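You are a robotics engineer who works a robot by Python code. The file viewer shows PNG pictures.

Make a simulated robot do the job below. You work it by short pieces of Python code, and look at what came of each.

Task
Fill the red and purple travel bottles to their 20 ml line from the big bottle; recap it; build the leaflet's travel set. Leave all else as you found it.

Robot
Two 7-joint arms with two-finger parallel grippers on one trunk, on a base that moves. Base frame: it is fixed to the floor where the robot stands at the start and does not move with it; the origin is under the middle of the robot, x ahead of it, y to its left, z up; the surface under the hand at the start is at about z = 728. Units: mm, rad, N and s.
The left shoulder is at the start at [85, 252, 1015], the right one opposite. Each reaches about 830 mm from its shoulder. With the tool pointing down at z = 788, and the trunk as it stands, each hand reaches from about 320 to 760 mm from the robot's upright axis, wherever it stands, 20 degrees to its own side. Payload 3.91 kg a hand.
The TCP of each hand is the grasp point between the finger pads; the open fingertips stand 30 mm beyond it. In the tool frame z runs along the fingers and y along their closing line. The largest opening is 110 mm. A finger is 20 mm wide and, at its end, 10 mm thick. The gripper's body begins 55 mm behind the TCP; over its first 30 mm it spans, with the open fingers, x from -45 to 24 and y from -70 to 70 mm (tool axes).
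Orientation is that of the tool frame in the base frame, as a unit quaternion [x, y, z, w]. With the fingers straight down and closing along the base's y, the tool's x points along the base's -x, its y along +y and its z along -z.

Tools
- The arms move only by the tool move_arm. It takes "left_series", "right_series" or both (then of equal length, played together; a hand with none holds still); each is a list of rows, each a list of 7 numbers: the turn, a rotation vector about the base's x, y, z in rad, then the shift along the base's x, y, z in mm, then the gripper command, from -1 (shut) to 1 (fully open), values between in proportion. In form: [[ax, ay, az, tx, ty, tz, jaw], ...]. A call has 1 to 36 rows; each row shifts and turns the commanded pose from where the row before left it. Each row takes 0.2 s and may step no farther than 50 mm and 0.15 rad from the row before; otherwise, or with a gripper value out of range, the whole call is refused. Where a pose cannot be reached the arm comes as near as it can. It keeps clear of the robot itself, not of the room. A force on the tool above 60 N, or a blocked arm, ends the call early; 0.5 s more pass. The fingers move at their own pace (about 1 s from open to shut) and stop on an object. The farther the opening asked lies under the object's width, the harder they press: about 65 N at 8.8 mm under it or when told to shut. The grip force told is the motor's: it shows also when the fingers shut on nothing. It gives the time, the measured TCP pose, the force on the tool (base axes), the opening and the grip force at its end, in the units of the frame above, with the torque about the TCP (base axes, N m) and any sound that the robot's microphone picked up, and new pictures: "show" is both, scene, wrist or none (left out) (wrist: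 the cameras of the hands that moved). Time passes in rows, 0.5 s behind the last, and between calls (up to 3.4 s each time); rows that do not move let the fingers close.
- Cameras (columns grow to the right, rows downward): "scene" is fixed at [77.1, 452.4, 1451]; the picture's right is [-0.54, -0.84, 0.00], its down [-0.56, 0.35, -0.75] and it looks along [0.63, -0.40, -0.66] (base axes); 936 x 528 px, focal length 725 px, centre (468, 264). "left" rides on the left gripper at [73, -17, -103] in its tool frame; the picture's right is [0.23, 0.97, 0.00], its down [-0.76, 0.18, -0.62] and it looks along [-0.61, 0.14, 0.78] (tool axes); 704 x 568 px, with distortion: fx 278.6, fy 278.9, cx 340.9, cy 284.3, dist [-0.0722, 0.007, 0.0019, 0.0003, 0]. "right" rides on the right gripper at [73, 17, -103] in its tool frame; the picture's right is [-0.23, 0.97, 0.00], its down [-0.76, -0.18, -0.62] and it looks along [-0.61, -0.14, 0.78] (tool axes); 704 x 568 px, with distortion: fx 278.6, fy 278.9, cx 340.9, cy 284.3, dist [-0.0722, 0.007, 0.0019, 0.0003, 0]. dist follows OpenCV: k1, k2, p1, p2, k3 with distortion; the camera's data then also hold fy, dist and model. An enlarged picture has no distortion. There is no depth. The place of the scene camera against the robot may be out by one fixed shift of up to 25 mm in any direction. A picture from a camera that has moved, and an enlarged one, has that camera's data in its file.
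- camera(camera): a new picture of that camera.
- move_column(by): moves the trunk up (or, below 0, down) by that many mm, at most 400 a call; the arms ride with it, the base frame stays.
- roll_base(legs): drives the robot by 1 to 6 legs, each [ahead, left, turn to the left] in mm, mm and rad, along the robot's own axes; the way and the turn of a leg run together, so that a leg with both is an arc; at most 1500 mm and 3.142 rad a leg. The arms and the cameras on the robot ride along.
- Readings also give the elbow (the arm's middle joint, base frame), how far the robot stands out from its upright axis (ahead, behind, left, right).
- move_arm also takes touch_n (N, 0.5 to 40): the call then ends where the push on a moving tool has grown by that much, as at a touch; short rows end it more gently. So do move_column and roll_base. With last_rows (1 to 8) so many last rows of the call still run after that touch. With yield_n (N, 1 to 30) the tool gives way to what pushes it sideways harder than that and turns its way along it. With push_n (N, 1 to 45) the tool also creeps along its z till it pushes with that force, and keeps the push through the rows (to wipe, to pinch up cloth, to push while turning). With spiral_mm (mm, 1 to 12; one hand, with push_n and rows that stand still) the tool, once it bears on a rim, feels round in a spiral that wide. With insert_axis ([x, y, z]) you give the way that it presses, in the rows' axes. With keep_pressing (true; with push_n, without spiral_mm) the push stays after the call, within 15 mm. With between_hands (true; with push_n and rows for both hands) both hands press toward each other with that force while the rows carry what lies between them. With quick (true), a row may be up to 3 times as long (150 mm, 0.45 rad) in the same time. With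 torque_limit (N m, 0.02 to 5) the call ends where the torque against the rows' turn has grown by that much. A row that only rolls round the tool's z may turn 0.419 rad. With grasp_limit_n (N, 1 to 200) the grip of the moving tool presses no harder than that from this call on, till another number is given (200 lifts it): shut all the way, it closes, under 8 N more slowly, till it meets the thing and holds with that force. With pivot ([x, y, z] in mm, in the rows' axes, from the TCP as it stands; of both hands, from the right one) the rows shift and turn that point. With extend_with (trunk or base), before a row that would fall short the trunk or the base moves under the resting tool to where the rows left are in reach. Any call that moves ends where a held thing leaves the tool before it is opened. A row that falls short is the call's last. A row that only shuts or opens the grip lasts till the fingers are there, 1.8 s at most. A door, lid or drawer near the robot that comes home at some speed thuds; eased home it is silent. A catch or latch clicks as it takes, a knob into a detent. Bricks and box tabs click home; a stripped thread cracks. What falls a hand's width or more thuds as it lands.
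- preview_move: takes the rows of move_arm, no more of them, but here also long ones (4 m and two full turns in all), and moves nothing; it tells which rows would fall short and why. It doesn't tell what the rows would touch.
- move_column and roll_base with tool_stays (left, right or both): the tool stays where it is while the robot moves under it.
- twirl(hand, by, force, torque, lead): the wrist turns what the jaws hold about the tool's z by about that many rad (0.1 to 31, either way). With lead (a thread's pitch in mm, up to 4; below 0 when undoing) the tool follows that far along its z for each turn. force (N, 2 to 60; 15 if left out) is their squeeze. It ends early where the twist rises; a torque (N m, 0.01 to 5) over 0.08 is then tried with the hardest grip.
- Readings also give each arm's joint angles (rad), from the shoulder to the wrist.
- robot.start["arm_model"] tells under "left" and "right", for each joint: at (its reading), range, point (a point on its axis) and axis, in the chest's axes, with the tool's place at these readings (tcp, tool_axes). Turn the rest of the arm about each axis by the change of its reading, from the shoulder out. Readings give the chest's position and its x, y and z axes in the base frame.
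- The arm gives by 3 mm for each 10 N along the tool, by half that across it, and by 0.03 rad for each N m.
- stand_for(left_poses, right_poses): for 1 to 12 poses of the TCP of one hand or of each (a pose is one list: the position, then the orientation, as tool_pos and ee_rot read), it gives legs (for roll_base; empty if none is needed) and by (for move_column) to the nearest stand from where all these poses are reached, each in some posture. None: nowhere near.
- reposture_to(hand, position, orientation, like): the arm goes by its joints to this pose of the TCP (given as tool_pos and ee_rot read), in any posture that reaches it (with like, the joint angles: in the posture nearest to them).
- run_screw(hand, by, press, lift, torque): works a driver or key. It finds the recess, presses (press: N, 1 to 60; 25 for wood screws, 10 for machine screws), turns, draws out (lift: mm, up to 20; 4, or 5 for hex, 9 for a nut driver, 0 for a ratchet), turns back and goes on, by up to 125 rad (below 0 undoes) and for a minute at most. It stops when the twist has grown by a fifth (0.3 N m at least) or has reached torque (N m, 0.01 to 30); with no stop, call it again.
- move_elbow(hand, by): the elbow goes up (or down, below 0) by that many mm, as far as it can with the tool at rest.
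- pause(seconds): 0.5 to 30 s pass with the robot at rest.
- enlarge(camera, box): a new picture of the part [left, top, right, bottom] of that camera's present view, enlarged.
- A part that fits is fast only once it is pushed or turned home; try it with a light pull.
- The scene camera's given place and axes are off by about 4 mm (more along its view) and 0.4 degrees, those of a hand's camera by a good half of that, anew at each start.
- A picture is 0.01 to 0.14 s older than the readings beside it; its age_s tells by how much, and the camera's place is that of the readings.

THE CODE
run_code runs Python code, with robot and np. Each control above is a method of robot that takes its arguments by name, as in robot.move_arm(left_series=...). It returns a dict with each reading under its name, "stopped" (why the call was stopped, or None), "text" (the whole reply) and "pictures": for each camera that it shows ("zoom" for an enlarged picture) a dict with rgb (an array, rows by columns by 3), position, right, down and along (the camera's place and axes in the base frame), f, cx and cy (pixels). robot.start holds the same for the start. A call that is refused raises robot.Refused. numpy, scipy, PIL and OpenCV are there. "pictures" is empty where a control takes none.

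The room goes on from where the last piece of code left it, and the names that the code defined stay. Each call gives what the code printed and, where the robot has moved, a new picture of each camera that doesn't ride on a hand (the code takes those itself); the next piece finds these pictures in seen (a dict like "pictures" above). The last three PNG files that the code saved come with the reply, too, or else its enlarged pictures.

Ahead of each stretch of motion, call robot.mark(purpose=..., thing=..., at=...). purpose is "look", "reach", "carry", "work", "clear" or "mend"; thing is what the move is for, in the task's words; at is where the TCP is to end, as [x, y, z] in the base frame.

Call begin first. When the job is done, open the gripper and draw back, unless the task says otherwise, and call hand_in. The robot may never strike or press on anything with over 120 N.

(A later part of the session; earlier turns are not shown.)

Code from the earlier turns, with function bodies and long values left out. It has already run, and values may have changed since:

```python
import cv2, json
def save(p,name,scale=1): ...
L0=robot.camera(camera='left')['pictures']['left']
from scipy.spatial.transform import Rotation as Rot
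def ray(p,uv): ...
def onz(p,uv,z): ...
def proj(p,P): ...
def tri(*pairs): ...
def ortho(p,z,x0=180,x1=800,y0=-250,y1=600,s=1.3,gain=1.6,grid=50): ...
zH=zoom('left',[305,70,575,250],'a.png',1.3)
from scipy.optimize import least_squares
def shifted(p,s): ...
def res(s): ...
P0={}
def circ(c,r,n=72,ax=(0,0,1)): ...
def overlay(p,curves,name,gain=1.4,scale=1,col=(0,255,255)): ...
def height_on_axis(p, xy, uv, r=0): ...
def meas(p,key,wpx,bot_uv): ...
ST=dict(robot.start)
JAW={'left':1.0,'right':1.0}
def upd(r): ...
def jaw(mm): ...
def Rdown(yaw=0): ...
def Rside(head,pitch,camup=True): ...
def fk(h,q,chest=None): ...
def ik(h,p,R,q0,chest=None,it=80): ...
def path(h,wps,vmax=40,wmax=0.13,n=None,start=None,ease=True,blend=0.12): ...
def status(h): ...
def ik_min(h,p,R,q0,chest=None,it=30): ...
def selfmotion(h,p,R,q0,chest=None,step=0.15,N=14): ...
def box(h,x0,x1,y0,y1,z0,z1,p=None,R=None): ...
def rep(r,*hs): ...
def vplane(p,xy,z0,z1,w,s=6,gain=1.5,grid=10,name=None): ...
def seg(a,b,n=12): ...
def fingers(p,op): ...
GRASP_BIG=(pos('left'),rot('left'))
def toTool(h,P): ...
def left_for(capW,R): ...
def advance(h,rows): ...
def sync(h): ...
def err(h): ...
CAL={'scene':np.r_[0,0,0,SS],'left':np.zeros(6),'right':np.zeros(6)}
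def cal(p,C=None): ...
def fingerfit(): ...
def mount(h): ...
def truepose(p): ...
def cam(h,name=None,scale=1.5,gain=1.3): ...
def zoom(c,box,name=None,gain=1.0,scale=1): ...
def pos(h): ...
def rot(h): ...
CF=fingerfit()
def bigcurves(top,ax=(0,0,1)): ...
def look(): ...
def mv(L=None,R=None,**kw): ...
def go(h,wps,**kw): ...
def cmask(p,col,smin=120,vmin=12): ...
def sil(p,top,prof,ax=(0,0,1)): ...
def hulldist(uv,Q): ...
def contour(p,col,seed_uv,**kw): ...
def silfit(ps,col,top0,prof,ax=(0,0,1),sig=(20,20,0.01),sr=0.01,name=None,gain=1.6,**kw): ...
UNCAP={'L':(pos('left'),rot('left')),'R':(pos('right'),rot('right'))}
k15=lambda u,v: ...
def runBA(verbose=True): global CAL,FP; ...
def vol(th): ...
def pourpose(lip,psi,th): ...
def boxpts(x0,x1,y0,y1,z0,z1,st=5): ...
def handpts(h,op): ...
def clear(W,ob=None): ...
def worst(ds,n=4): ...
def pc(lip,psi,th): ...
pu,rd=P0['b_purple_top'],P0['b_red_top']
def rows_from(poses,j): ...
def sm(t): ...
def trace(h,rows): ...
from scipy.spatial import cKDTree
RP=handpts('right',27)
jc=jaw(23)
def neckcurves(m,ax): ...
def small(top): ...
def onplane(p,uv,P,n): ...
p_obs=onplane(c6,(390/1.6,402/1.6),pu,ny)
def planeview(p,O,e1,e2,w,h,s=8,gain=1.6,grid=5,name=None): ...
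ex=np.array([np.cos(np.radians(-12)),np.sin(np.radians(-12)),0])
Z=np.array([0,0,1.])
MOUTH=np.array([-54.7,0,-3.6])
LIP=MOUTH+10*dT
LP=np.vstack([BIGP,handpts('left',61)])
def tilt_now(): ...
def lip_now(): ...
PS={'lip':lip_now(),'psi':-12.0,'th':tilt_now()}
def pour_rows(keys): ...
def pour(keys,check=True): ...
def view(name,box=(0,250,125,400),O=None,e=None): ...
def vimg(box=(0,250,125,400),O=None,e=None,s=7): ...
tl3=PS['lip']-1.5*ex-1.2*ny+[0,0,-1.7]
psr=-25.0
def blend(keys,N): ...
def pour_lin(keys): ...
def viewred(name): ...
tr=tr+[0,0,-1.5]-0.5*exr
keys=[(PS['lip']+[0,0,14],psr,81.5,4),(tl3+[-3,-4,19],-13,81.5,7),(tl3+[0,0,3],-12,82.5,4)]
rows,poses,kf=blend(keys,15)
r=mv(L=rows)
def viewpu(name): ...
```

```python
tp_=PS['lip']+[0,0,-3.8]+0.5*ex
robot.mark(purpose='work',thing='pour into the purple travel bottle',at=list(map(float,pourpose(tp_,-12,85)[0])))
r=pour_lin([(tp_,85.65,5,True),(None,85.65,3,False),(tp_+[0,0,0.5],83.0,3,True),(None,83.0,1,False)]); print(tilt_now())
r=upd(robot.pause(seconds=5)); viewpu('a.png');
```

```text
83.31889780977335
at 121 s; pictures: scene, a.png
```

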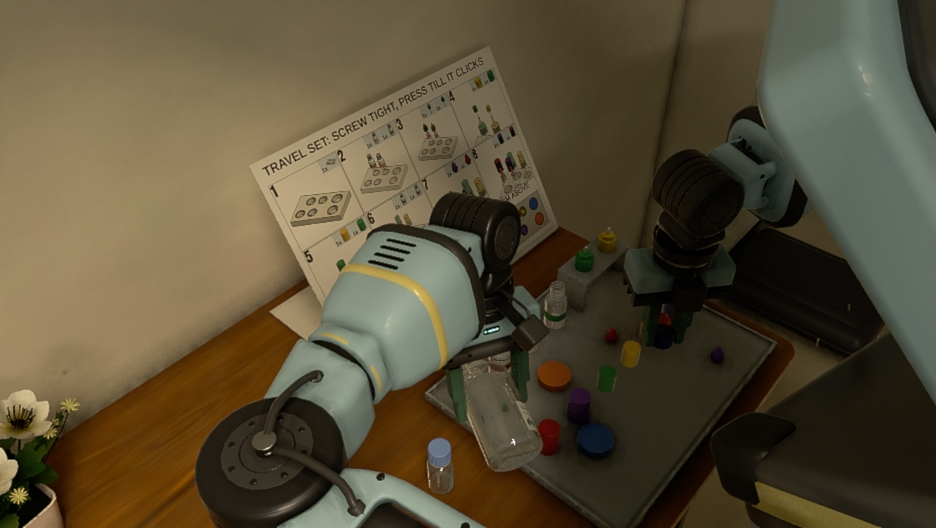

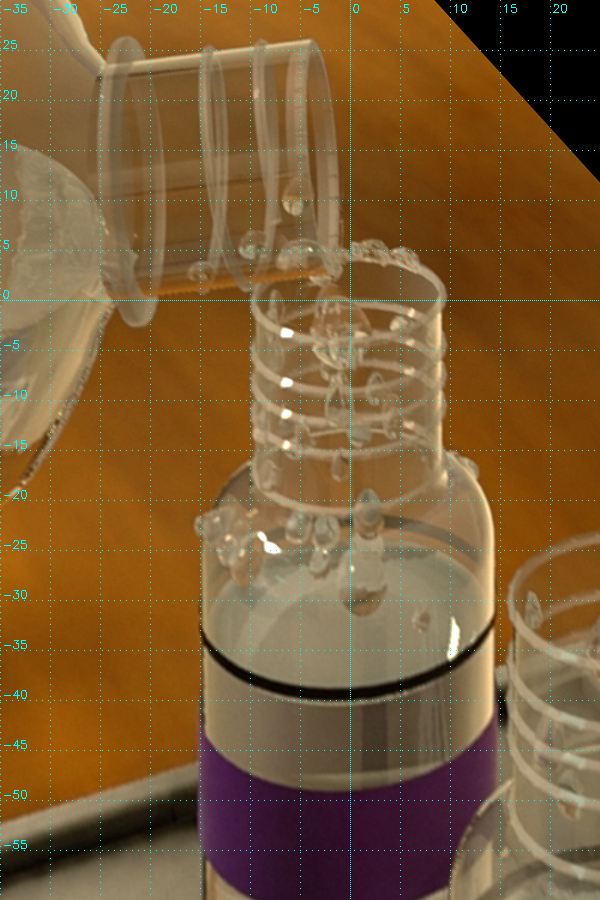

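```python
pU,RU=UNCAP['L']; lipU=pU+RU.apply(LIP); zl=RU.as_matrix()[:,2]; psiU=np.degrees(np.arctan2(zl[1],zl[0]))
N=20; poses=[pourpose(PS['lip'],PS['psi'],PS['th'])]; th0=PS['th']; l0=PS['lip']
for t in np.linspace(0,1,N+1)[1:]:
    s=sm(t); th=th0*(1-s); s2=sm(np.clip((t-0.15)/0.85,0,1)); lip=l0+(lipU-l0)*s2
    lip[2]=l0[2]+(lipU[2]-l0[2])*(np.cos(np.radians(th))-np.cos(np.radians(th0)))/(1-np.cos(np.radians(th0)))+14*np.sin(np.pi*min(1,t*1.3))
    poses.append(pourpose(lip,-12+(psiU+12)*s2,th))
print([worst([clear(R.apply(LP)+p)],1) for p,R in poses])
rl=rows_from(poses,-1.0)
mU=poses[-1][0]+poses[-1][1].apply(MOUTH); print(mU,UNCAP['R'][0])
tR_=np.array([489.5,91.0,UNCAP['R'][0][2]+15])
rr=go('right',[([472,-70,900],Rdown(160)),([480,-10,1000],Rdown(180)),(tR_+[0,-12,6],Rdown(198)),(tR_,Rdown(200))],vmax=26)
rr=[[0]*6+[jc]]*(26-len(rr))+rr; rl=rl+[[0]*6+[-1.0]]*(len(rr)-len(rl))
RPc=np.vstack([RP,circ([0,0,32],13.5,24)])
print([round(float(cKDTree(b[1].apply(RPc)+b[0]).query(a[1].apply(LP)+a[0])[0].min())) for a,b in zip(trace('left',rl),trace('right',rr))])
print(robot.preview_move(left_series=rl,right_series=rr)['text'])
```

```text
[[('purple', 3.1)], [('purple', 7.5)], [('purple', 13.5)], [('purple', 18.1)], [('purple', 23.3)], [('purple', 30.6)], [('dec1', 34.3)], [('dec1', 34.8)], [('dec1', 34.1)], [('dec1', 34.6)], [('dec1', 36.9)], [('dec1', 40.7)], [('cap_red', 45.2)], [('cap_red', 44.9)], [('cap_red', 44.6)], [('purple', 41.2)], [('purple', 40.1)], [('purple', 40.9)], [('purple', 42.5)], [('cap_red', 44.1)], [('cap_red', 43.8)]]
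[490.9  91.4 949.1] [491.   91.1 977.5]
[108, 108, 108, 108, 108, 107, 105, 104, 106, 109, 114, 109, 104, 98, 92, 86, 86, 89, 88, 83, 80, 71, 50, 27, 17, 15, 10]
every row is in reach
at 121 s; pictures: scene
```

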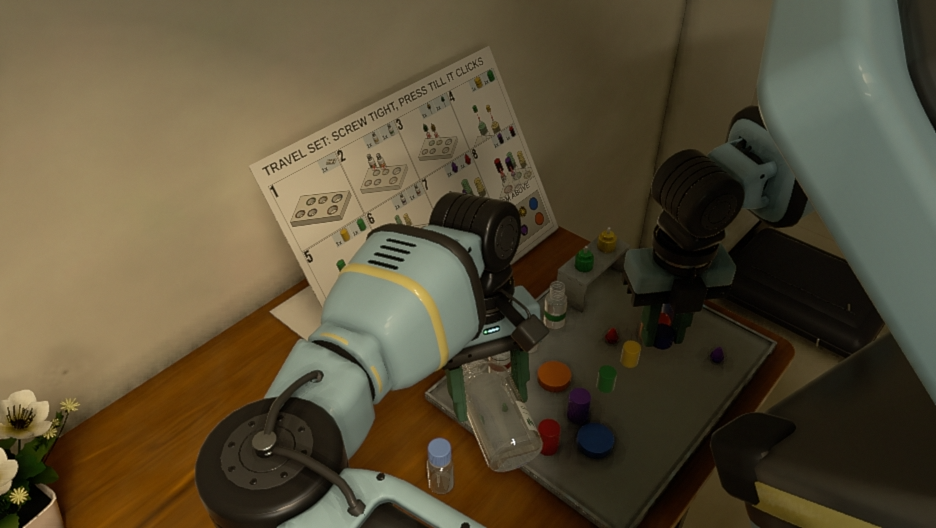

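```python
robot.mark(purpose='carry',thing='cap back to the big bottle',at=list(map(float,tR_)))
r=mv(L=rl,R=rr); rep(r,'left','right')
r11=zoom('right',[280,150,410,290],'a.png',1.8,1.4); s11=zoom('scene',[470,255,626,343],'b.png',1.6)
r11t=zoom('right',[200,0,450,130],'c.png',1.6,1.4)
```

```text
t 126.4 stopped: None
left p=[483.3 104.7 898. ] F=[ 0.7 -0.3 -1.1] T=[0.04, 0.01, 0.01] open=59.9 grip=43.3 q=[1.87, 1.08, -1.41, 2.38, 0.65, -0.51, 0.8] elbow [259.8 534.2 960.4]
right p=[489.7  94.7 993.7] F=[ 0.1  0.5 -0.5] T=[-0.01, -0.03, 0.01] open=26.3 grip=25.4 q=[2.49, -0.09, -1.44, 1.21, 1.83, -1.77, -2.14] elbow [ 398.1 -191.3 1115.2]
  > left joints allow a turn about the tool's z of: [5.236, -3.491]
  > right joints allow a turn about the tool's z of: [5.411, -0.873]
at 126 s; pictures: scene, a.png, b.png, c.png
```

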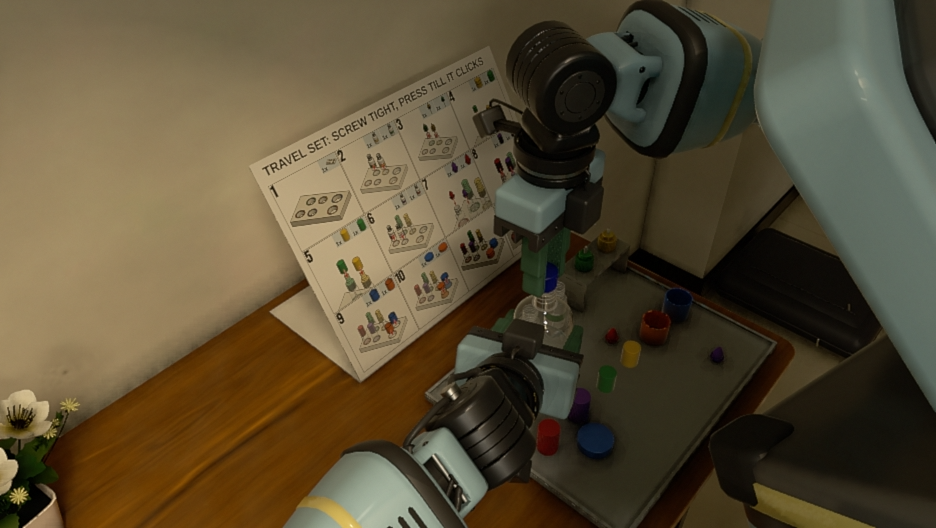

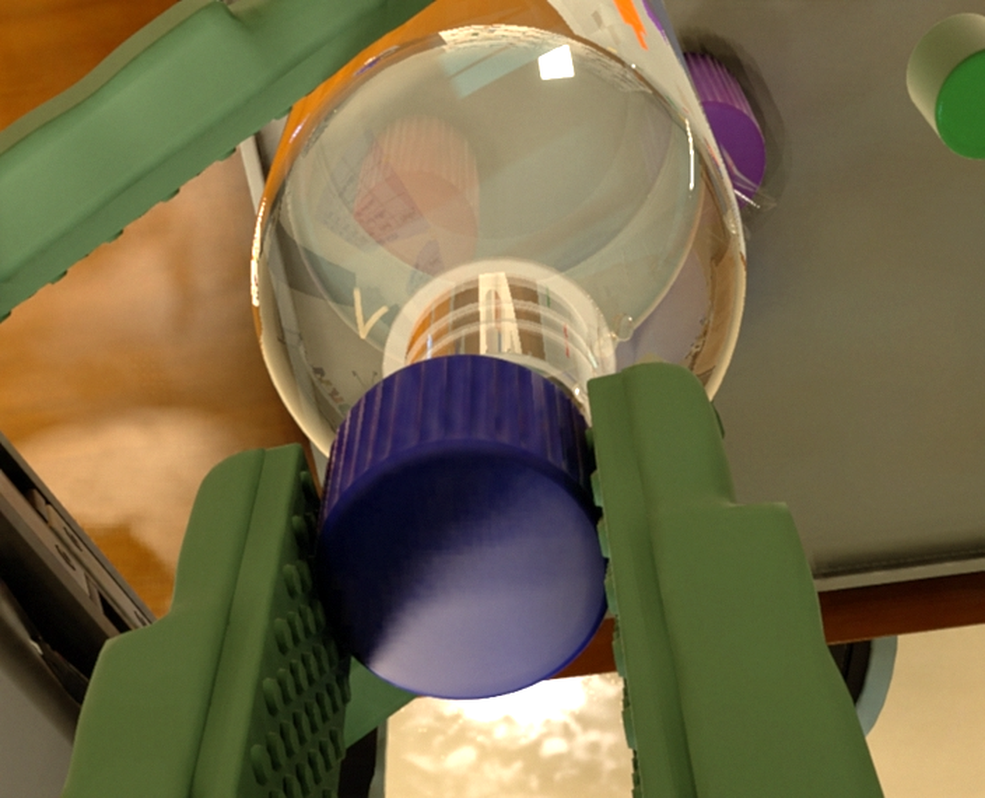

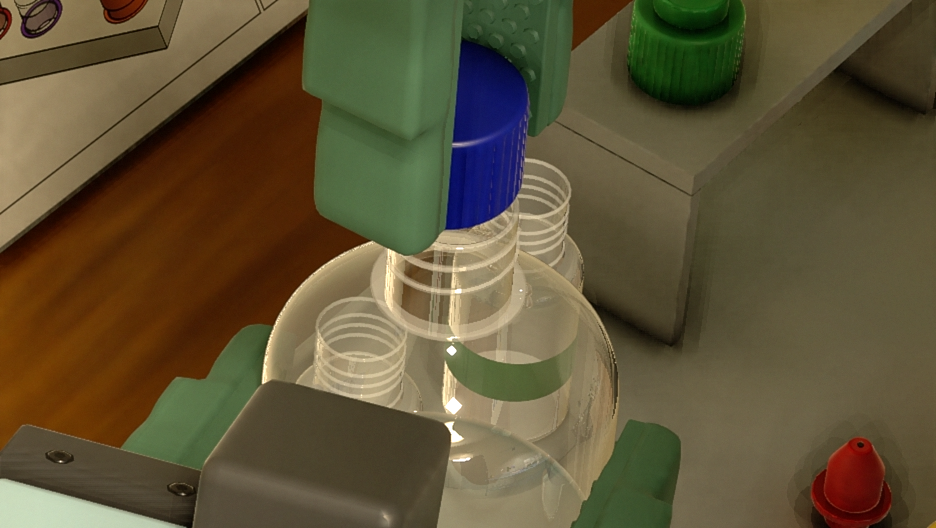

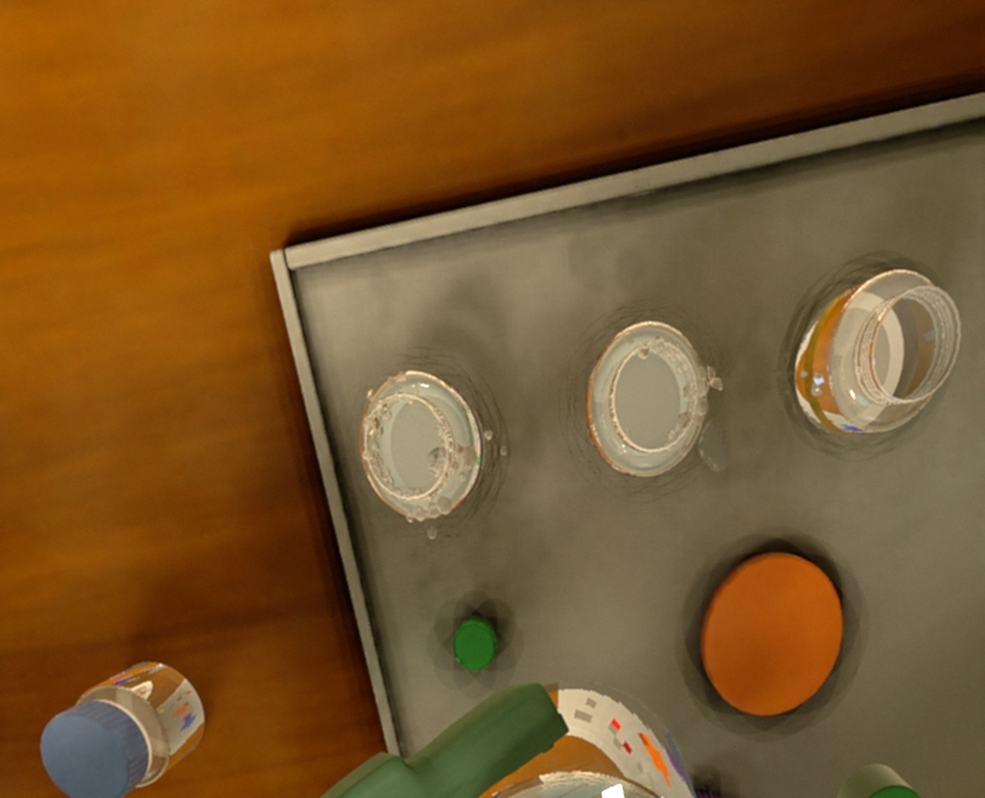

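```python
def arcfit(ps_uvs,c0,r,sig=(20,20,20)):
    """hand-picked edge points of a level circle in one or more pictures"""
    c0=np.array(c0,float)
    def f(x):
        c=c0+x; out=[]
        for p,uvs in ps_uvs:
            for uv in uvs: out.append((np.linalg.norm(onz(p,uv,c[2])[:2]-c[:2])-r)/0.2)
        return np.r_[out,x/np.array(sig)]
    s=least_squares(f,np.zeros(3)); return c0+s.x,np.round(s.fun[:-3]*0.2,2).tolist()
CAL['right']=(CAL['right']+CF['right'])/2
a=cal(r11); b=cal(s11); k=1.4
ring,e=arcfit([(a,[(384/k,365/k),(420/k,283/k),(497/k,258/k),(580/k,290/k),(612/k,345/k)]),(b,[(372,287),(450,340),(528,290),(395,324),(505,326)])],[490,92,933],13.5); print(ring,e,toTool('right',ring))
cap0=pos('right')+rot('right').apply([0,0,13.5])
capc,e=arcfit([(a,[(360/k,668/k),(470/k,698/k),(570/k,660/k),(606/k,590/k),(318/k,545/k)]),(b,[(480,45),(510,62),(527,95)])],cap0,13.2); print(capc,e,toTool('right',capc))
save(np.hstack([overlay(a,[circ(ring,13.5),circ(capc,13.2),circ(capc-[0,0,18],13.3)],None,1.6)[:528],overlay(b,[circ(ring,13.5),circ(capc,13.2),circ(capc-[0,0,18],13.3)],None,1.6)]),'a.png')
```

```text
[489.   91.  932.8] [-0.41, 0.4, 0.07, -0.18, -0.3, -0.42, -0.07, 0.03, 0.14, -0.11] [-1.9  3.3 60.9]
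[489.4  95.1 978.7] [0.2, -0.34, -0.03, -0.11, 0.17, 0.0, 0.21, 0.36] [-0.1 -0.5 15. ]
at 126 s; pictures: a.png
```

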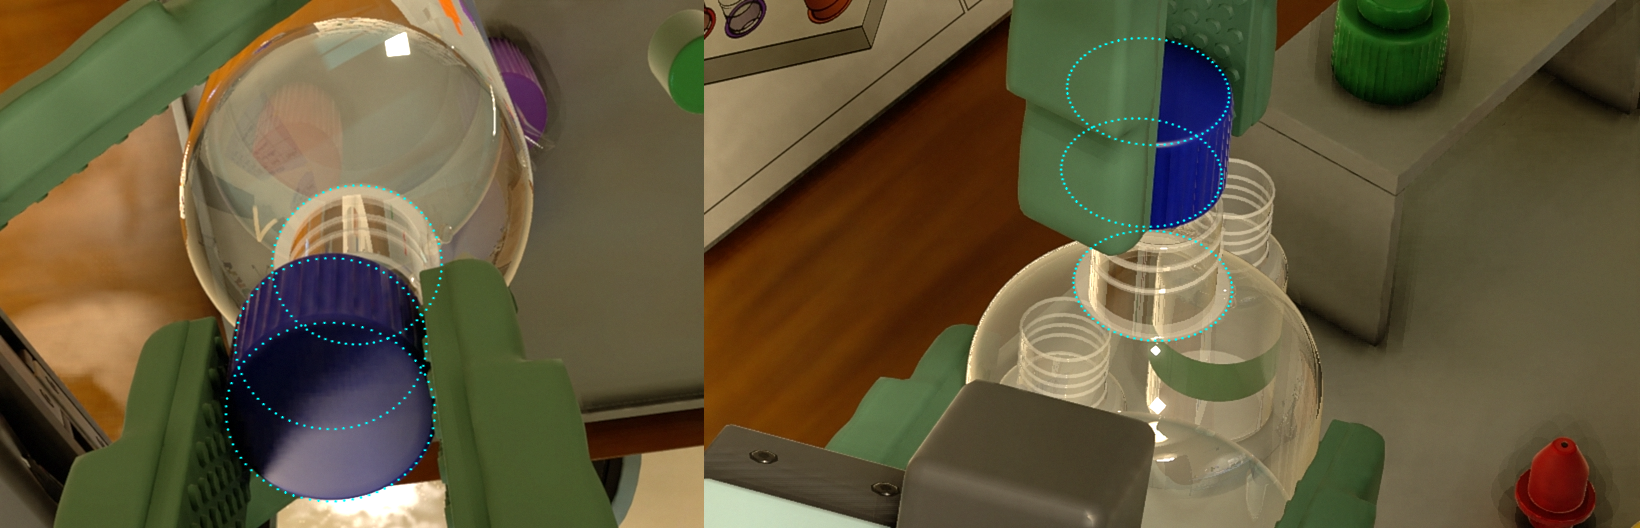

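```python
d=ring-capc
robot.mark(purpose='work',thing='cap onto the big bottle',at=list(map(float,pos('right')+[d[0],d[1],-21])))
rows=[[0,0,0,d[0]*0.6,d[1]*0.6,-2,jc],[0,0,0,d[0]*0.4,d[1]*0.4,-3,jc]]+[[0,0,0,0,0,-3,jc]]*4+[[0,0,0,0,0,-1.5,jc]]*6
z0=pos('right')[2]
r=mv(R=rows,touch_n=3); rep(r,'left','right'); print(pos('right')[2]-z0)
r12=zoom('right',[280,150,410,290],'a.png',1.8); s12=zoom('scene',[470,255,626,343],'b.png',1.6)
```

```text
t 128.0 stopped: stopped in row 5 (right hand): the force on the tool changed by as much as was asked; the commanded pose now lies on the row's line, as far along as the tool got
left p=[480.6 103.4 896. ] F=[ 0.1  0.1 -3.2] T=[0.03, 0.09, -0.03] open=59.9 grip=43.9 q=[1.86, 1.08, -1.42, 2.38, 0.64, -0.51, 0.8] elbow [258.5 533.  964.5]
right p=[490.3  89.1 984.4] F=[ 0.5 -0.2  1.2] T=[0.0, 0.0, 0.03] open=26.3 grip=25.1 q=[2.48, -0.07, -1.46, 1.25, 1.84, -1.74, -2.13] elbow [ 396.7 -200.6 1115.3]
  > right joints allow a turn about the tool's z of: [5.411, -0.873]
  > stopped in row 5 (right hand): the force on the tool changed by as much as was asked; the commanded pose now lies on the row's line, as far along as the tool got
-9.302423009386644
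at 128 s; pictures: scene, a.png, b.png
```

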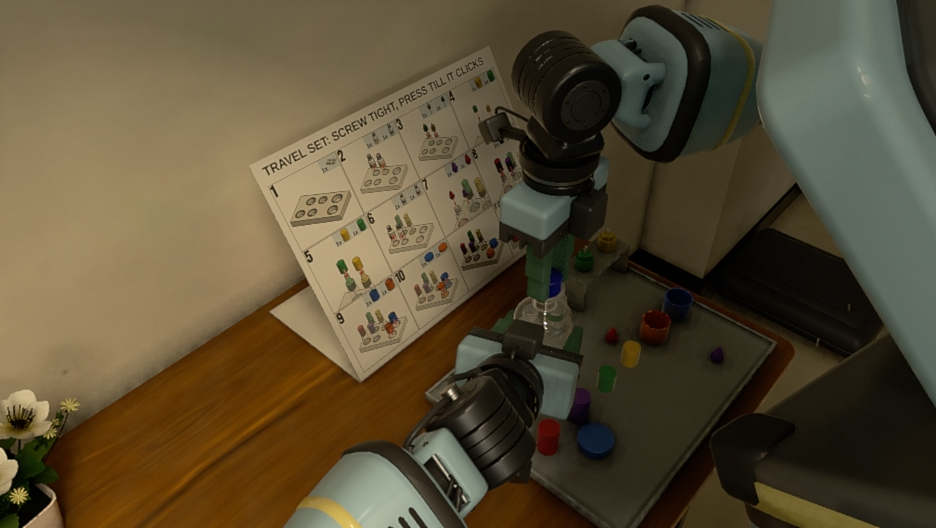

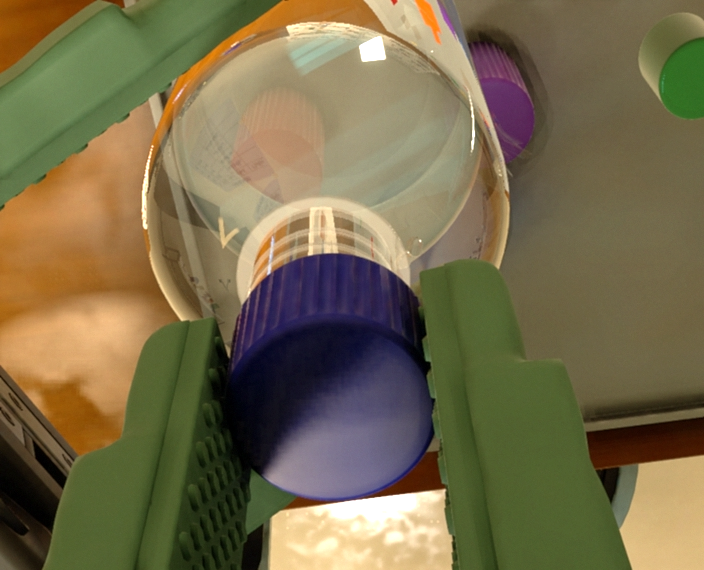

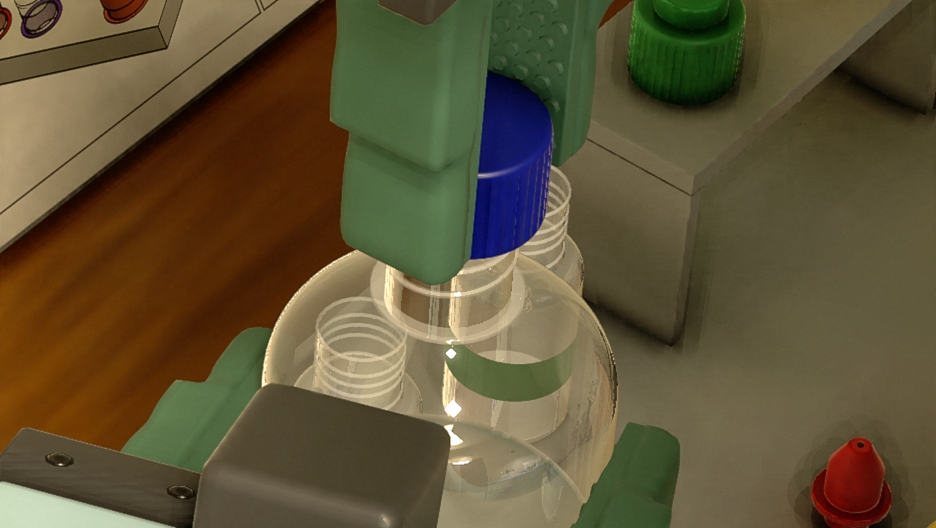

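```python
a=cal(r12); b=cal(s12)
ring,e=arcfit([(a,[(237,280),(262,224),(325,197),(385,218),(410,265)]),(b,[(371,289),(449,342),(526,292),(394,326),(504,328)])],[490,92,933],13.4); print(ring,e,toTool('right',ring))
capc,e=arcfit([(a,[(257,477),(336,499),(407,471),(433,421),(227,389)]),(b,[(506,74),(536,90),(553,124)])],pos('right')+rot('right').apply([0,0,15]),13.2); print(capc,e,toTool('right',capc))
print(ring-capc)
print(np.array(ST['right_tool_pos']),pos('right'),fk('right',ST['right_joint angles'])[0]); print(np.array(ST['left_tool_pos']),pos('left'),fk('left',ST['left_joint angles'])[0])
```

```text
[490.   90.3 930.9] [0.18, -0.13, 0.09, 0.2, -0.21, -0.32, -0.08, 0.02, 0.16, -0.06] [ 0.2 -1.2 53.4]
[489.9  89.2 969.4] [0.22, -0.5, -0.41, -0.34, 0.5, 0.01, 0.66, 0.94] [-0.3 -0.3 14.9]
[  0.1   1.1 -38.5]
[490.7  89.4 984.5] [490.3  89.1 984.4] [490.3  89.9 986.4]
[481.4 102.4 895.8] [480.6 103.4 896. ] [481.4 103.2 898.2]
at 128 s; pictures: none, as the robot has not moved
```

```python
z0=pos('right')[2]; zl0=pos('left')[2]
r=mv(R=[[0,0,0,0,0,0,jc]]*3,push_n=6,spiral_mm=3); rep(r,'left','right'); print(pos('right')[2]-z0,pos('left')[2]-zl0)
r12=zoom('right',[280,150,410,290],'a.png',1.8); s12=zoom('scene',[470,255,626,343],'b.png',1.6)
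```

```text
t 135.0 stopped: stopped in row 3 (right hand): it sank and bears again, or is held from two sides; the commanded pose is now the measured one
left p=[481.5 103.5 894.9] F=[-0.2  0.2 -2.3] T=[0.03, 0.06, 0.01] open=59.9 grip=43.6 q=[1.86, 1.08, -1.42, 2.38, 0.64, -0.51, 0.8] elbow [260.8 532.4 963.5]
right p=[489.7  89.3 971.3] F=[-0.9  0.1  1.7] T=[-0.01, -0.03, -0.01] open=26.3 grip=24.7 q=[2.45, -0.06, -1.46, 1.27, 1.8, -1.73, -2.12] elbow [ 404.2 -201.5 1104.1]
  > right joints allow a turn about the tool's z of: [5.411, -0.873]
  > the right tool went since the first touch: [0.8, 0.8, -12.8]
  > stopped in row 3 (right hand): it sank and bears again, or is held from two sides; the commanded pose is now the measured one
-13.073913131264248 -1.1143512810672291
at 135 s; pictures: scene, a.png, b.png
```

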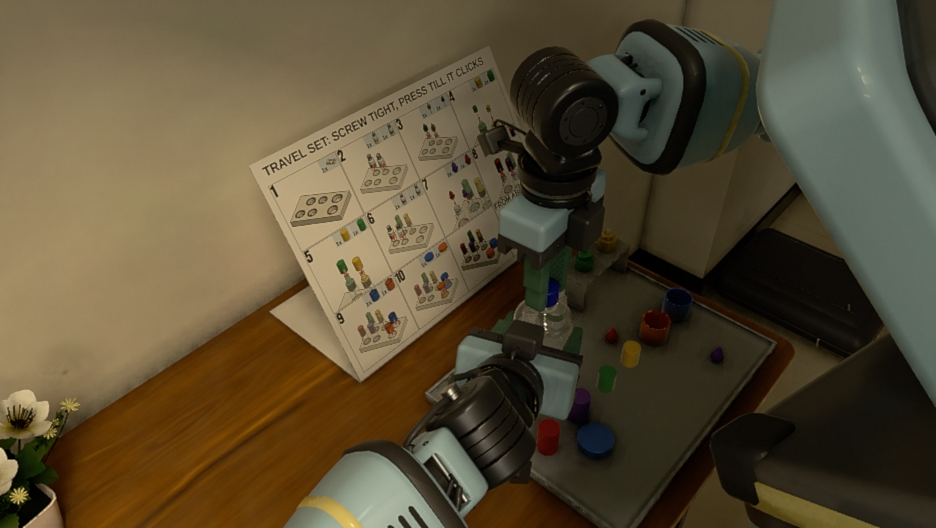

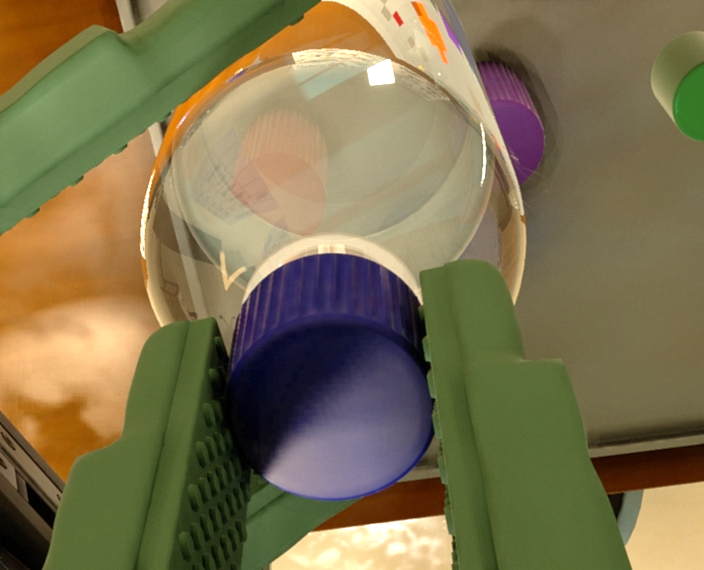

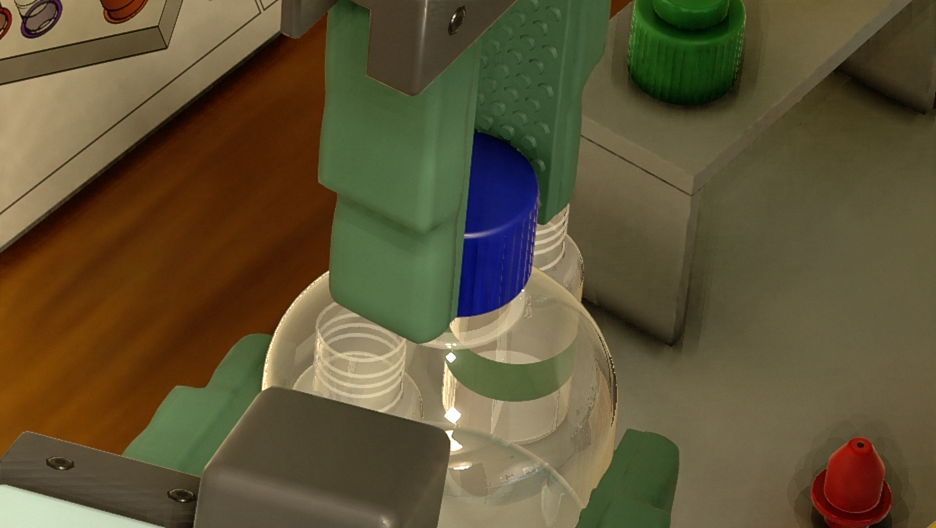

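```python
robot.mark(purpose='work',thing='cap of the big bottle',at=list(map(float,pos('right')+[0,0,-5])))
r=upd(robot.twirl(hand='right',by=16,force=25,torque=0.6,lead=3)); look(); rep(r,'left','right'); print((rot('right')*Rdown().inv()).as_rotvec(degrees=True))
JAW['right']=jaw(ST['right_opening'])
r12=zoom('right',[280,150,410,290],'a.png',1.8); s12=zoom('scene',[470,255,626,343],'b.png',1.6)
```

```text
t 160.4 stopped: the twist at the wrist rose to the torque asked for
left p=[482.4 103.9 895.9] F=[ 0.   0.1 -2. ] T=[0.01, 0.02, 0.0] open=59.2 grip=40.2 q=[1.86, 1.08, -1.42, 2.38, 0.65, -0.52, 0.8] elbow [260.8 532.4 963.5]
right p=[488.5  89.1 965.9] F=[-0.5 -0.5  0.6] T=[0.01, -0.01, 0.02] open=40.7 grip=0.0 q=[2.31, -0.09, -1.28, 1.27, 1.63, -1.87, 2.3] elbow [ 408.9 -192.8 1066.7]
  > fingers rolled: 7.505
  > strokes: 4
  > stopped: the twist at the wrist rose to the torque asked for
[ -0.1   0.7 -52.2]
at 160 s; pictures: scene, a.png, b.png
```

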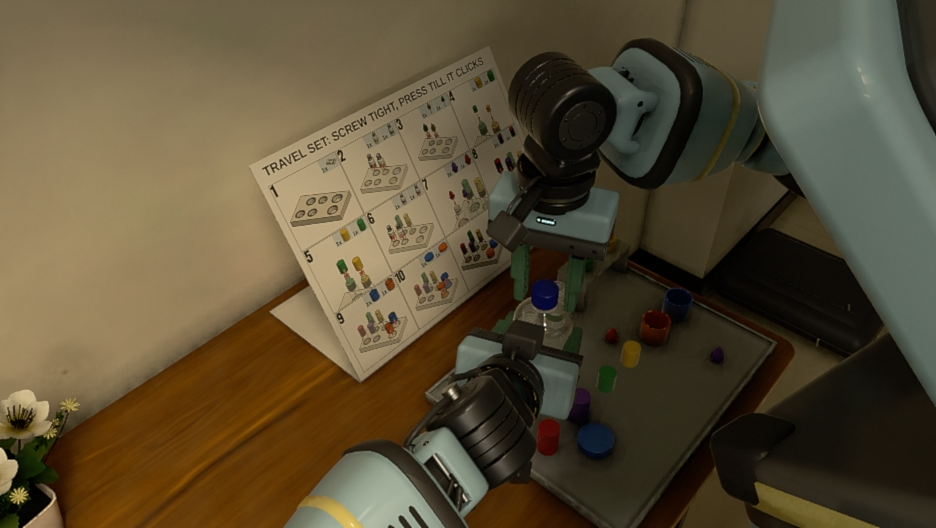

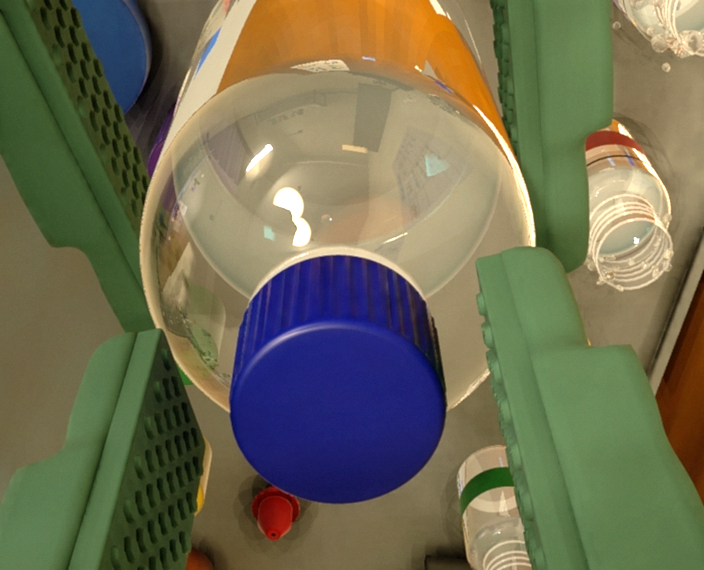

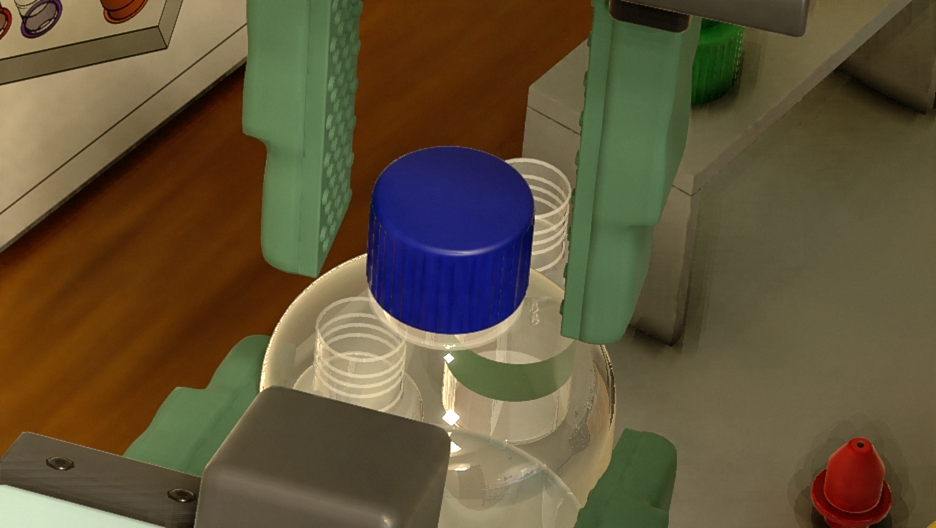

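```python
L13=cam('left','a.png'); R13=cam('right','b.png')
z=zoom('left',[225,0,305,65]); im=z['rgb'].astype(float); g=cv2.GaussianBlur(im,(0,0),1.5)
m=cmask(z,'yellow')>0; mu=g[m].mean(0)
save(np.hstack([np.clip(im*1.6,0,255),np.clip((g-mu)*7+128,0,255)]),'c.png')
```

```text
at 160 s; pictures: a.png, b.png, c.png
```

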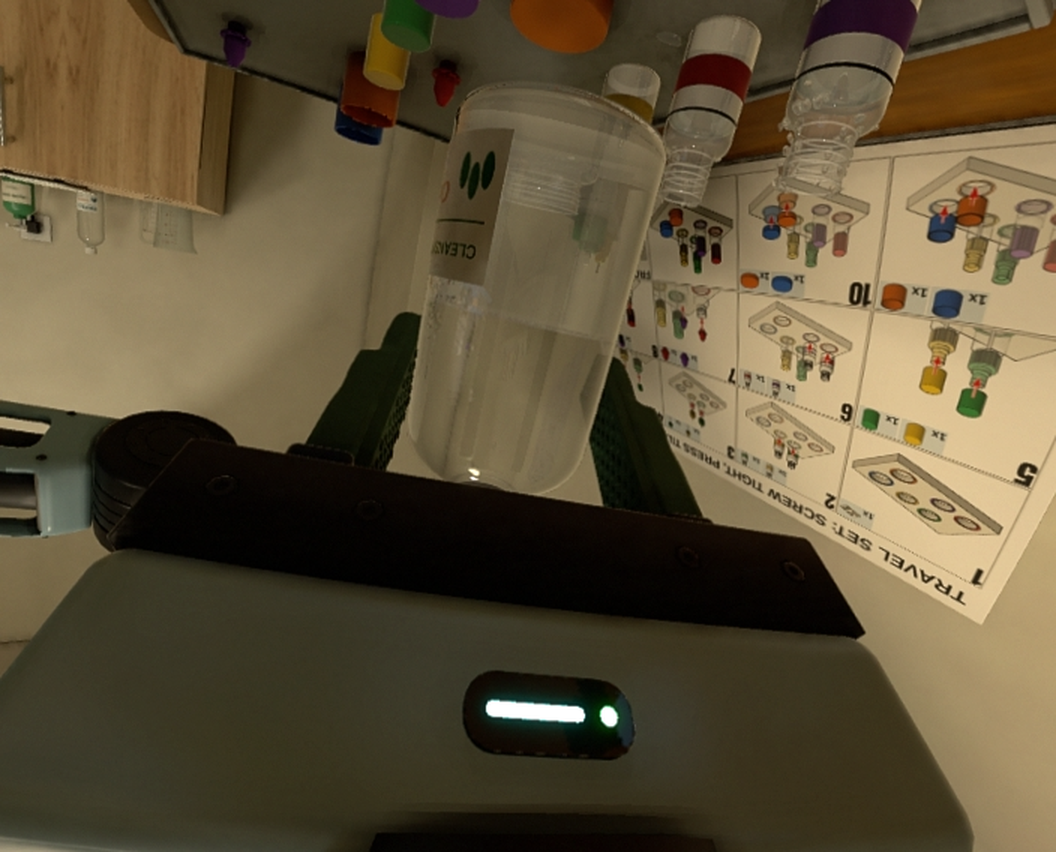

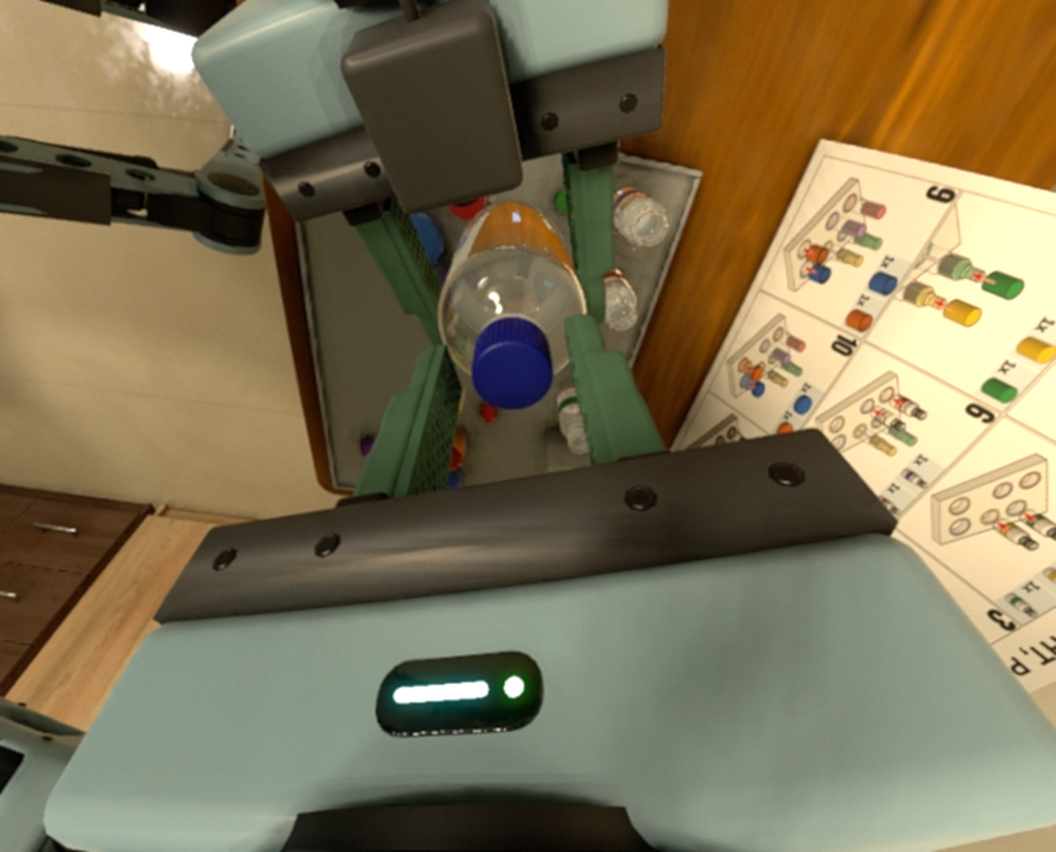

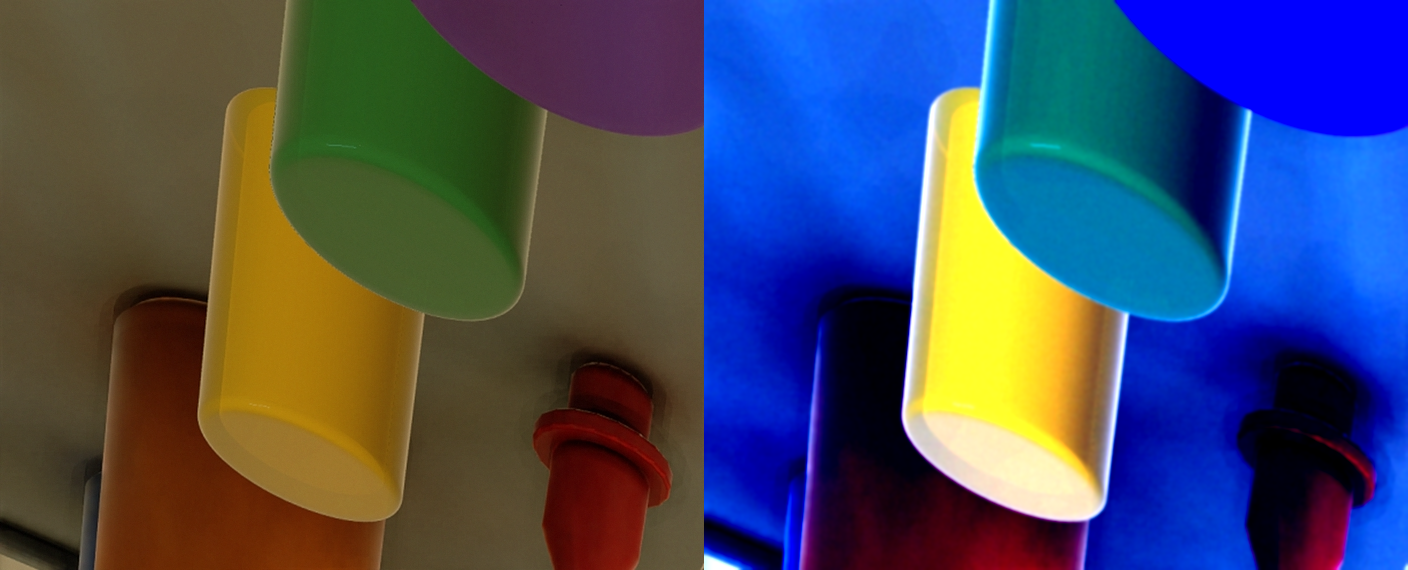

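```python
zh=cal(zH); SOCK={}
for k,uv in dict(orange=(157,256),purple=(398,241),red=(539,232),blue=(156,413),yellow=(304,406),green=(425,399)).items():
    SOCK[k]=onz(zh,uv,750.4); print(k,SOCK[k])
HC=[onz(zh,uv,750.4) for uv in [(31,152),(669,107),(528,470),(62,493)]]; print(HC)
uH=SOCK['green']-SOCK['blue']; uH/=np.linalg.norm(uH); nH=np.array([uH[1],-uH[0],0]); print(np.degrees(np.arctan2(nH[1],nH[0])))
l0=cal(L0)
print('table corner',onz(l0,(915/1.5,35/1.5),728),'edge',onz(l0,(760/1.5,470/1.5),728),'bag',[onz(l0,(u/1.5,v/1.5),100) for u,v in [(900,145),(940,200),(910,415),(795,410)]])
def chest_at(x,y,hd):
    Rz=Rot.from_euler('z',hd,degrees=True).as_matrix(); return Rz@np.array([67.5,0,1027])+[x,y,0],Rz@np.array(robot.start['chest axes']).T
qr0=np.array([2.27,0.48,-1.67,1.9,1.63,-1.49,1.2]); ql0=np.array([1.68,1.06,-1.19,2.39,0.75,-0.59,0.65])
for st in [(-85,150,42),(-70,130,42),(-60,150,35),(-100,120,42)]:
    ch=chest_at(*st); print('STAND',st)
    for nm,P in [('red',SOCK['red']+[0,0,60]),('redhi',SOCK['red']+[0,0,140]),('greenhi',SOCK['green']+[0,0,170]),('pump_y',P0['pump_y']+[0,0,90]),('dr_pu',P0['dr_pu']+[0,0,15]),('lidb',np.array([425,55,767.]))]:
        q,e,er,Pj=ik('right',P,Rdown(st[2]-10),qr0,ch,it=40); print('  R',nm,np.round(q,2).tolist(),round(e,1))
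    for nm in ('green','yellow','purple','red'):
        R=Rside(16,25,False); q,e,er,Pj=ik('left',SOCK[nm]+[0,0,14]-R.apply([0,0,22]),R,ql0,ch,it=40); print('  L',nm,np.round(q,2).tolist(),round(e,1),Pj[3])
```

```text
orange [289.4 411.6 750.4]
purple [264.7 494.8 750.4]
red [250.4 542.3 750.4]
blue [346.5 428.6 750.4]
yellow [329.2 488.  750.4]
green [314.7 535.6 750.4]
[array([269.2, 361.1, 750.4]), array([209.5, 560.3, 750.4]), array([333.2, 597.6, 750.4]), array([392.8, 397.8, 750.4])]
16.524825277537953
table corner [151.3 581.7 728. ] edge [468.3 682.7 728. ] bag [array([  97.3, 1116.5,  100. ]), array([ 153.4, 1277.7,  100. ]), array([ 642.5, 1665.2,  100. ]), array([ 714.9, 1302. ,  100. ])]
STAND (-85, 150, 42)
  R red [2.22, 0.01, -1.67, 1.37, 1.63, -1.49, 1.53] 0.0
  R redhi [2.38, 0.01, -1.64, 1.35, 1.78, -1.55, 1.51] 0.0
  R greenhi [2.43, 0.09, -1.65, 1.27, 1.83, -1.59, 1.34] 0.0
  R pump_y [1.72, 1.72, -0.93, 1.37, 1.6, -1.77, -0.15] 0.0
  R dr_pu [1.95, 2.29, -1.66, 2.19, 1.54, -1.27, 0.07] 0.0
  R lidb [1.99, 1.71, -1.62, 2.4, 1.41, -1.39, 0.88] 0.0
  L green [1.33, 0.52, -1.18, 2.1, -0.02, -1.11, 1.0] 0.0 [-130.3  637.7  796. ]
  L yellow [1.32, 0.39, -1.23, 2.09, -0.1, -1.21, 1.01] 0.0 [-97.5 612.  780.9]
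  L purple [1.23, 0.55, -1.22, 2.29, -0.14, -1.24, 1.02] 0.0 [-155.8  625.9  778.3]
  L red [1.24, 0.69, -1.16, 2.3, -0.05, -1.11, 1.03] 0.0 [-192.5  650.1  801.7]
STAND (-70, 130, 42)
  R red [2.21, -0.07, -1.66, 1.27, 1.62, -1.49, 1.51] 0.0
  R redhi [2.37, -0.07, -1.63, 1.25, 1.78, -1.56, 1.49] 0.0
  R greenhi [2.43, 0.01, -1.65, 1.17, 1.83, -1.6, 1.33] 0.0
  R pump_y [1.69, 1.75, -0.91, 1.48, 1.64, -1.75, -0.06] 0.0
  R dr_pu [1.93, 2.29, -1.65, 2.27, 1.52, -1.26, 0.15] 0.0
  R lidb [1.99, 1.65, -1.63, 2.44, 1.39, -1.41, 0.99] 0.0
  L green [1.32, 0.59, -1.16, 2.13, 0.01, -1.07, 1.0] 0.0 [-137.1  628.6  803.5]
  L yellow [1.31, 0.46, -1.21, 2.13, -0.07, -1.18, 1.01] 0.0 [-103.9  605.1  785.9]
  L purple [1.22, 0.63, -1.19, 2.32, -0.11, -1.19, 1.03] 0.0 [-164.7  617.9  788.2]
  L red [1.23, 0.78, -1.14, 2.31, -0.02, -1.05, 1.04] 0.0 [-201.3  638.9  814.3]
STAND (-60, 150, 35)
  R red [2.19, -0.2, -1.63, 1.22, 1.6, -1.51, 1.6] 0.0
  R redhi [2.37, -0.21, -1.61, 1.2, 1.77, -1.57, 1.57] 0.0
  R greenhi [2.43, -0.13, -1.63, 1.11, 1.83, -1.6, 1.41] 0.0
  R pump_y [2.28, 1.56, -1.4, 1.45, 1.54, -1.84, 0.06] 0.0
  R dr_pu [1.98, 2.14, -1.64, 2.26, 1.5, -1.32, 0.3] 0.0
  R lidb [2.02, 1.5, -1.64, 2.41, 1.39, -1.43, 1.1] 0.0
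  L green [1.22, 0.72, -1.13, 2.29, -0.08, -1.17, 1.09] 0.0 [-115.5  662.9  804.7]
  L yellow [1.22, 0.57, -1.18, 2.27, -0.16, -1.29, 1.07] 0.0 [-78.4 635.6 781.2]
  L purple [1.11, 0.73, -1.17, 2.46, -0.23, -1.3, 1.1] 0.0 [-139.   648.9  787.7]
  L red [1.11, 0.91, -1.11, 2.46, -0.15, -1.14, 1.15] 0.0 [-179.2  674.6  823.7]
STAND (-100, 120, 42)
  R red [2.2, -0.07, -1.65, 1.17, 1.62, -1.5, 1.41] 0.0
  R redhi [2.37, -0.07, -1.64, 1.15, 1.78, -1.57, 1.39] 0.0
  R greenhi [2.42, -0.01, -1.67, 1.05, 1.83, -1.61, 1.22] 0.0
  R pump_y [2.08, 1.61, -1.19, 1.34, 1.51, -1.84, -0.11] 0.0
  R dr_pu [1.98, 2.2, -1.65, 2.19, 1.53, -1.31, 0.17] 0.0
  R lidb [2.01, 1.59, -1.62, 2.34, 1.42, -1.41, 0.93] 0.0
  L green [1.37, 0.54, -1.16, 2.02, 0.05, -1.02, 0.98] 0.0 [-143.8  616.8  807. ]
  L yellow [1.36, 0.42, -1.2, 2.02, -0.03, -1.13, 1.0] 0.0 [-112.9  593.8  792.3]
  L purple [1.27, 0.58, -1.19, 2.22, -0.06, -1.16, 1.02] 0.0 [-171.9  608.8  791.4]
  L red [1.29, 0.72, -1.14, 2.21, 0.02, -1.03, 1.02] 0.0 [-206.2  629.5  813.4]
at 160 s; pictures: none, as the robot has not moved
```

```python
pb=np.array([592.6,325.3,810.0]); Rb=GRASP_BIG[1]
rl=[[0]*6+[-1.0]]*2+go('left',[((pos('left')+pb)/2+[-10,8,50],Rot.from_euler('z',8,degrees=True)*Rb),(pb+[-3,-3,55],Rb),(pb+[0,0,7],Rb)],vmax=28)
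gb=P0['b_grn_top']; hov=gb+[0,0,44]
j0=JAW['right']
rr=[[0,0,0,0,0,10,j0],[0,0,0,0,0,15,j0]]+path('right',[([560,10,965],Rdown(-10),38),(hov+[-4,3,25],Rdown(16)),(hov,Rdown(18),37)],start=(pos('right')+[0,0,25],rot('right'),j0),n=len(rl)-2)
print(len(rl),len(rr),worst([clear(R.apply(LP)+p) for p,R in trace('left',rl)][:-4]))
print([round(float(cKDTree(b[1].apply(handpts('right',40))+b[0]).query(a[1].apply(LP)+a[0])[0].min())) for a,b in zip(trace('left',rl),trace('right',rr))])
print(robot.preview_move(left_series=rl,right_series=rr)['text'])
robot.mark(purpose='carry',thing='big bottle back to its place',at=list(map(float,pb)))
r=mv(L=rl,R=rr); rep(r,'left','right')
r=mv(L=[[0,0,0,0,0,-2,-1.0]]*6,touch_n=2.0); rep(r,'left')
L14=cam('left','a.png'); R14=cam('right','b.png')
```

```text
15 15 [('purple', 20.6), ('dec1', 26.7), ('purple_body', 36.4), ('dec2', 41.2)]
[4, 5, 14, 11, 24, 53, 80, 109, 140, 176, 208, 231, 244, 248, 252, 253]
every row is in reach
t 164.2 stopped: None
left p=[590.6 322.9 817. ] F=[ 0.2  0.2 -1.2] T=[0.06, 0.02, 0.02] open=59.2 grip=40.2 q=[1.52, 1.14, -1.07, 1.47, 2.56, -0.9, -1.47] elbow [224.8 545.2 925.5]
right p=[606.  -26.7 849.9] F=[0.4 0.1 0. ] T=[0.0, 0.0, -0.01] open=36.6 grip=0.1 q=[2.2, 0.14, -1.53, 1.15, 1.57, -1.62, 0.7] elbow [ 418.6 -270.1 1021.2]
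  > left joints allow a turn about the tool's z of: [1.745, -4.538]
  > right joints allow a turn about the tool's z of: [2.269, -3.665]
t 165.7 stopped: stopped in row 5 (left hand): the force on the tool changed by as much as was asked; the commanded pose now lies on the row's line, as far along as the tool got
left p=[591.5 325.  809.1] F=[-0.3  0.   0.2] T=[0.07, 0.0, -0.02] open=59.2 grip=39.9 q=[1.52, 1.13, -1.07, 1.45, 2.56, -0.92, -1.48] elbow [223.7 542.9 922.3]
  > left joints allow a turn about the tool's z of: [1.745, -4.538]
  > stopped in row 5 (left hand): the force on the tool changed by as much as was asked; the commanded pose now lies on the row's line, as far along as the tool got
at 166 s; pictures: scene, a.png, b.png
```

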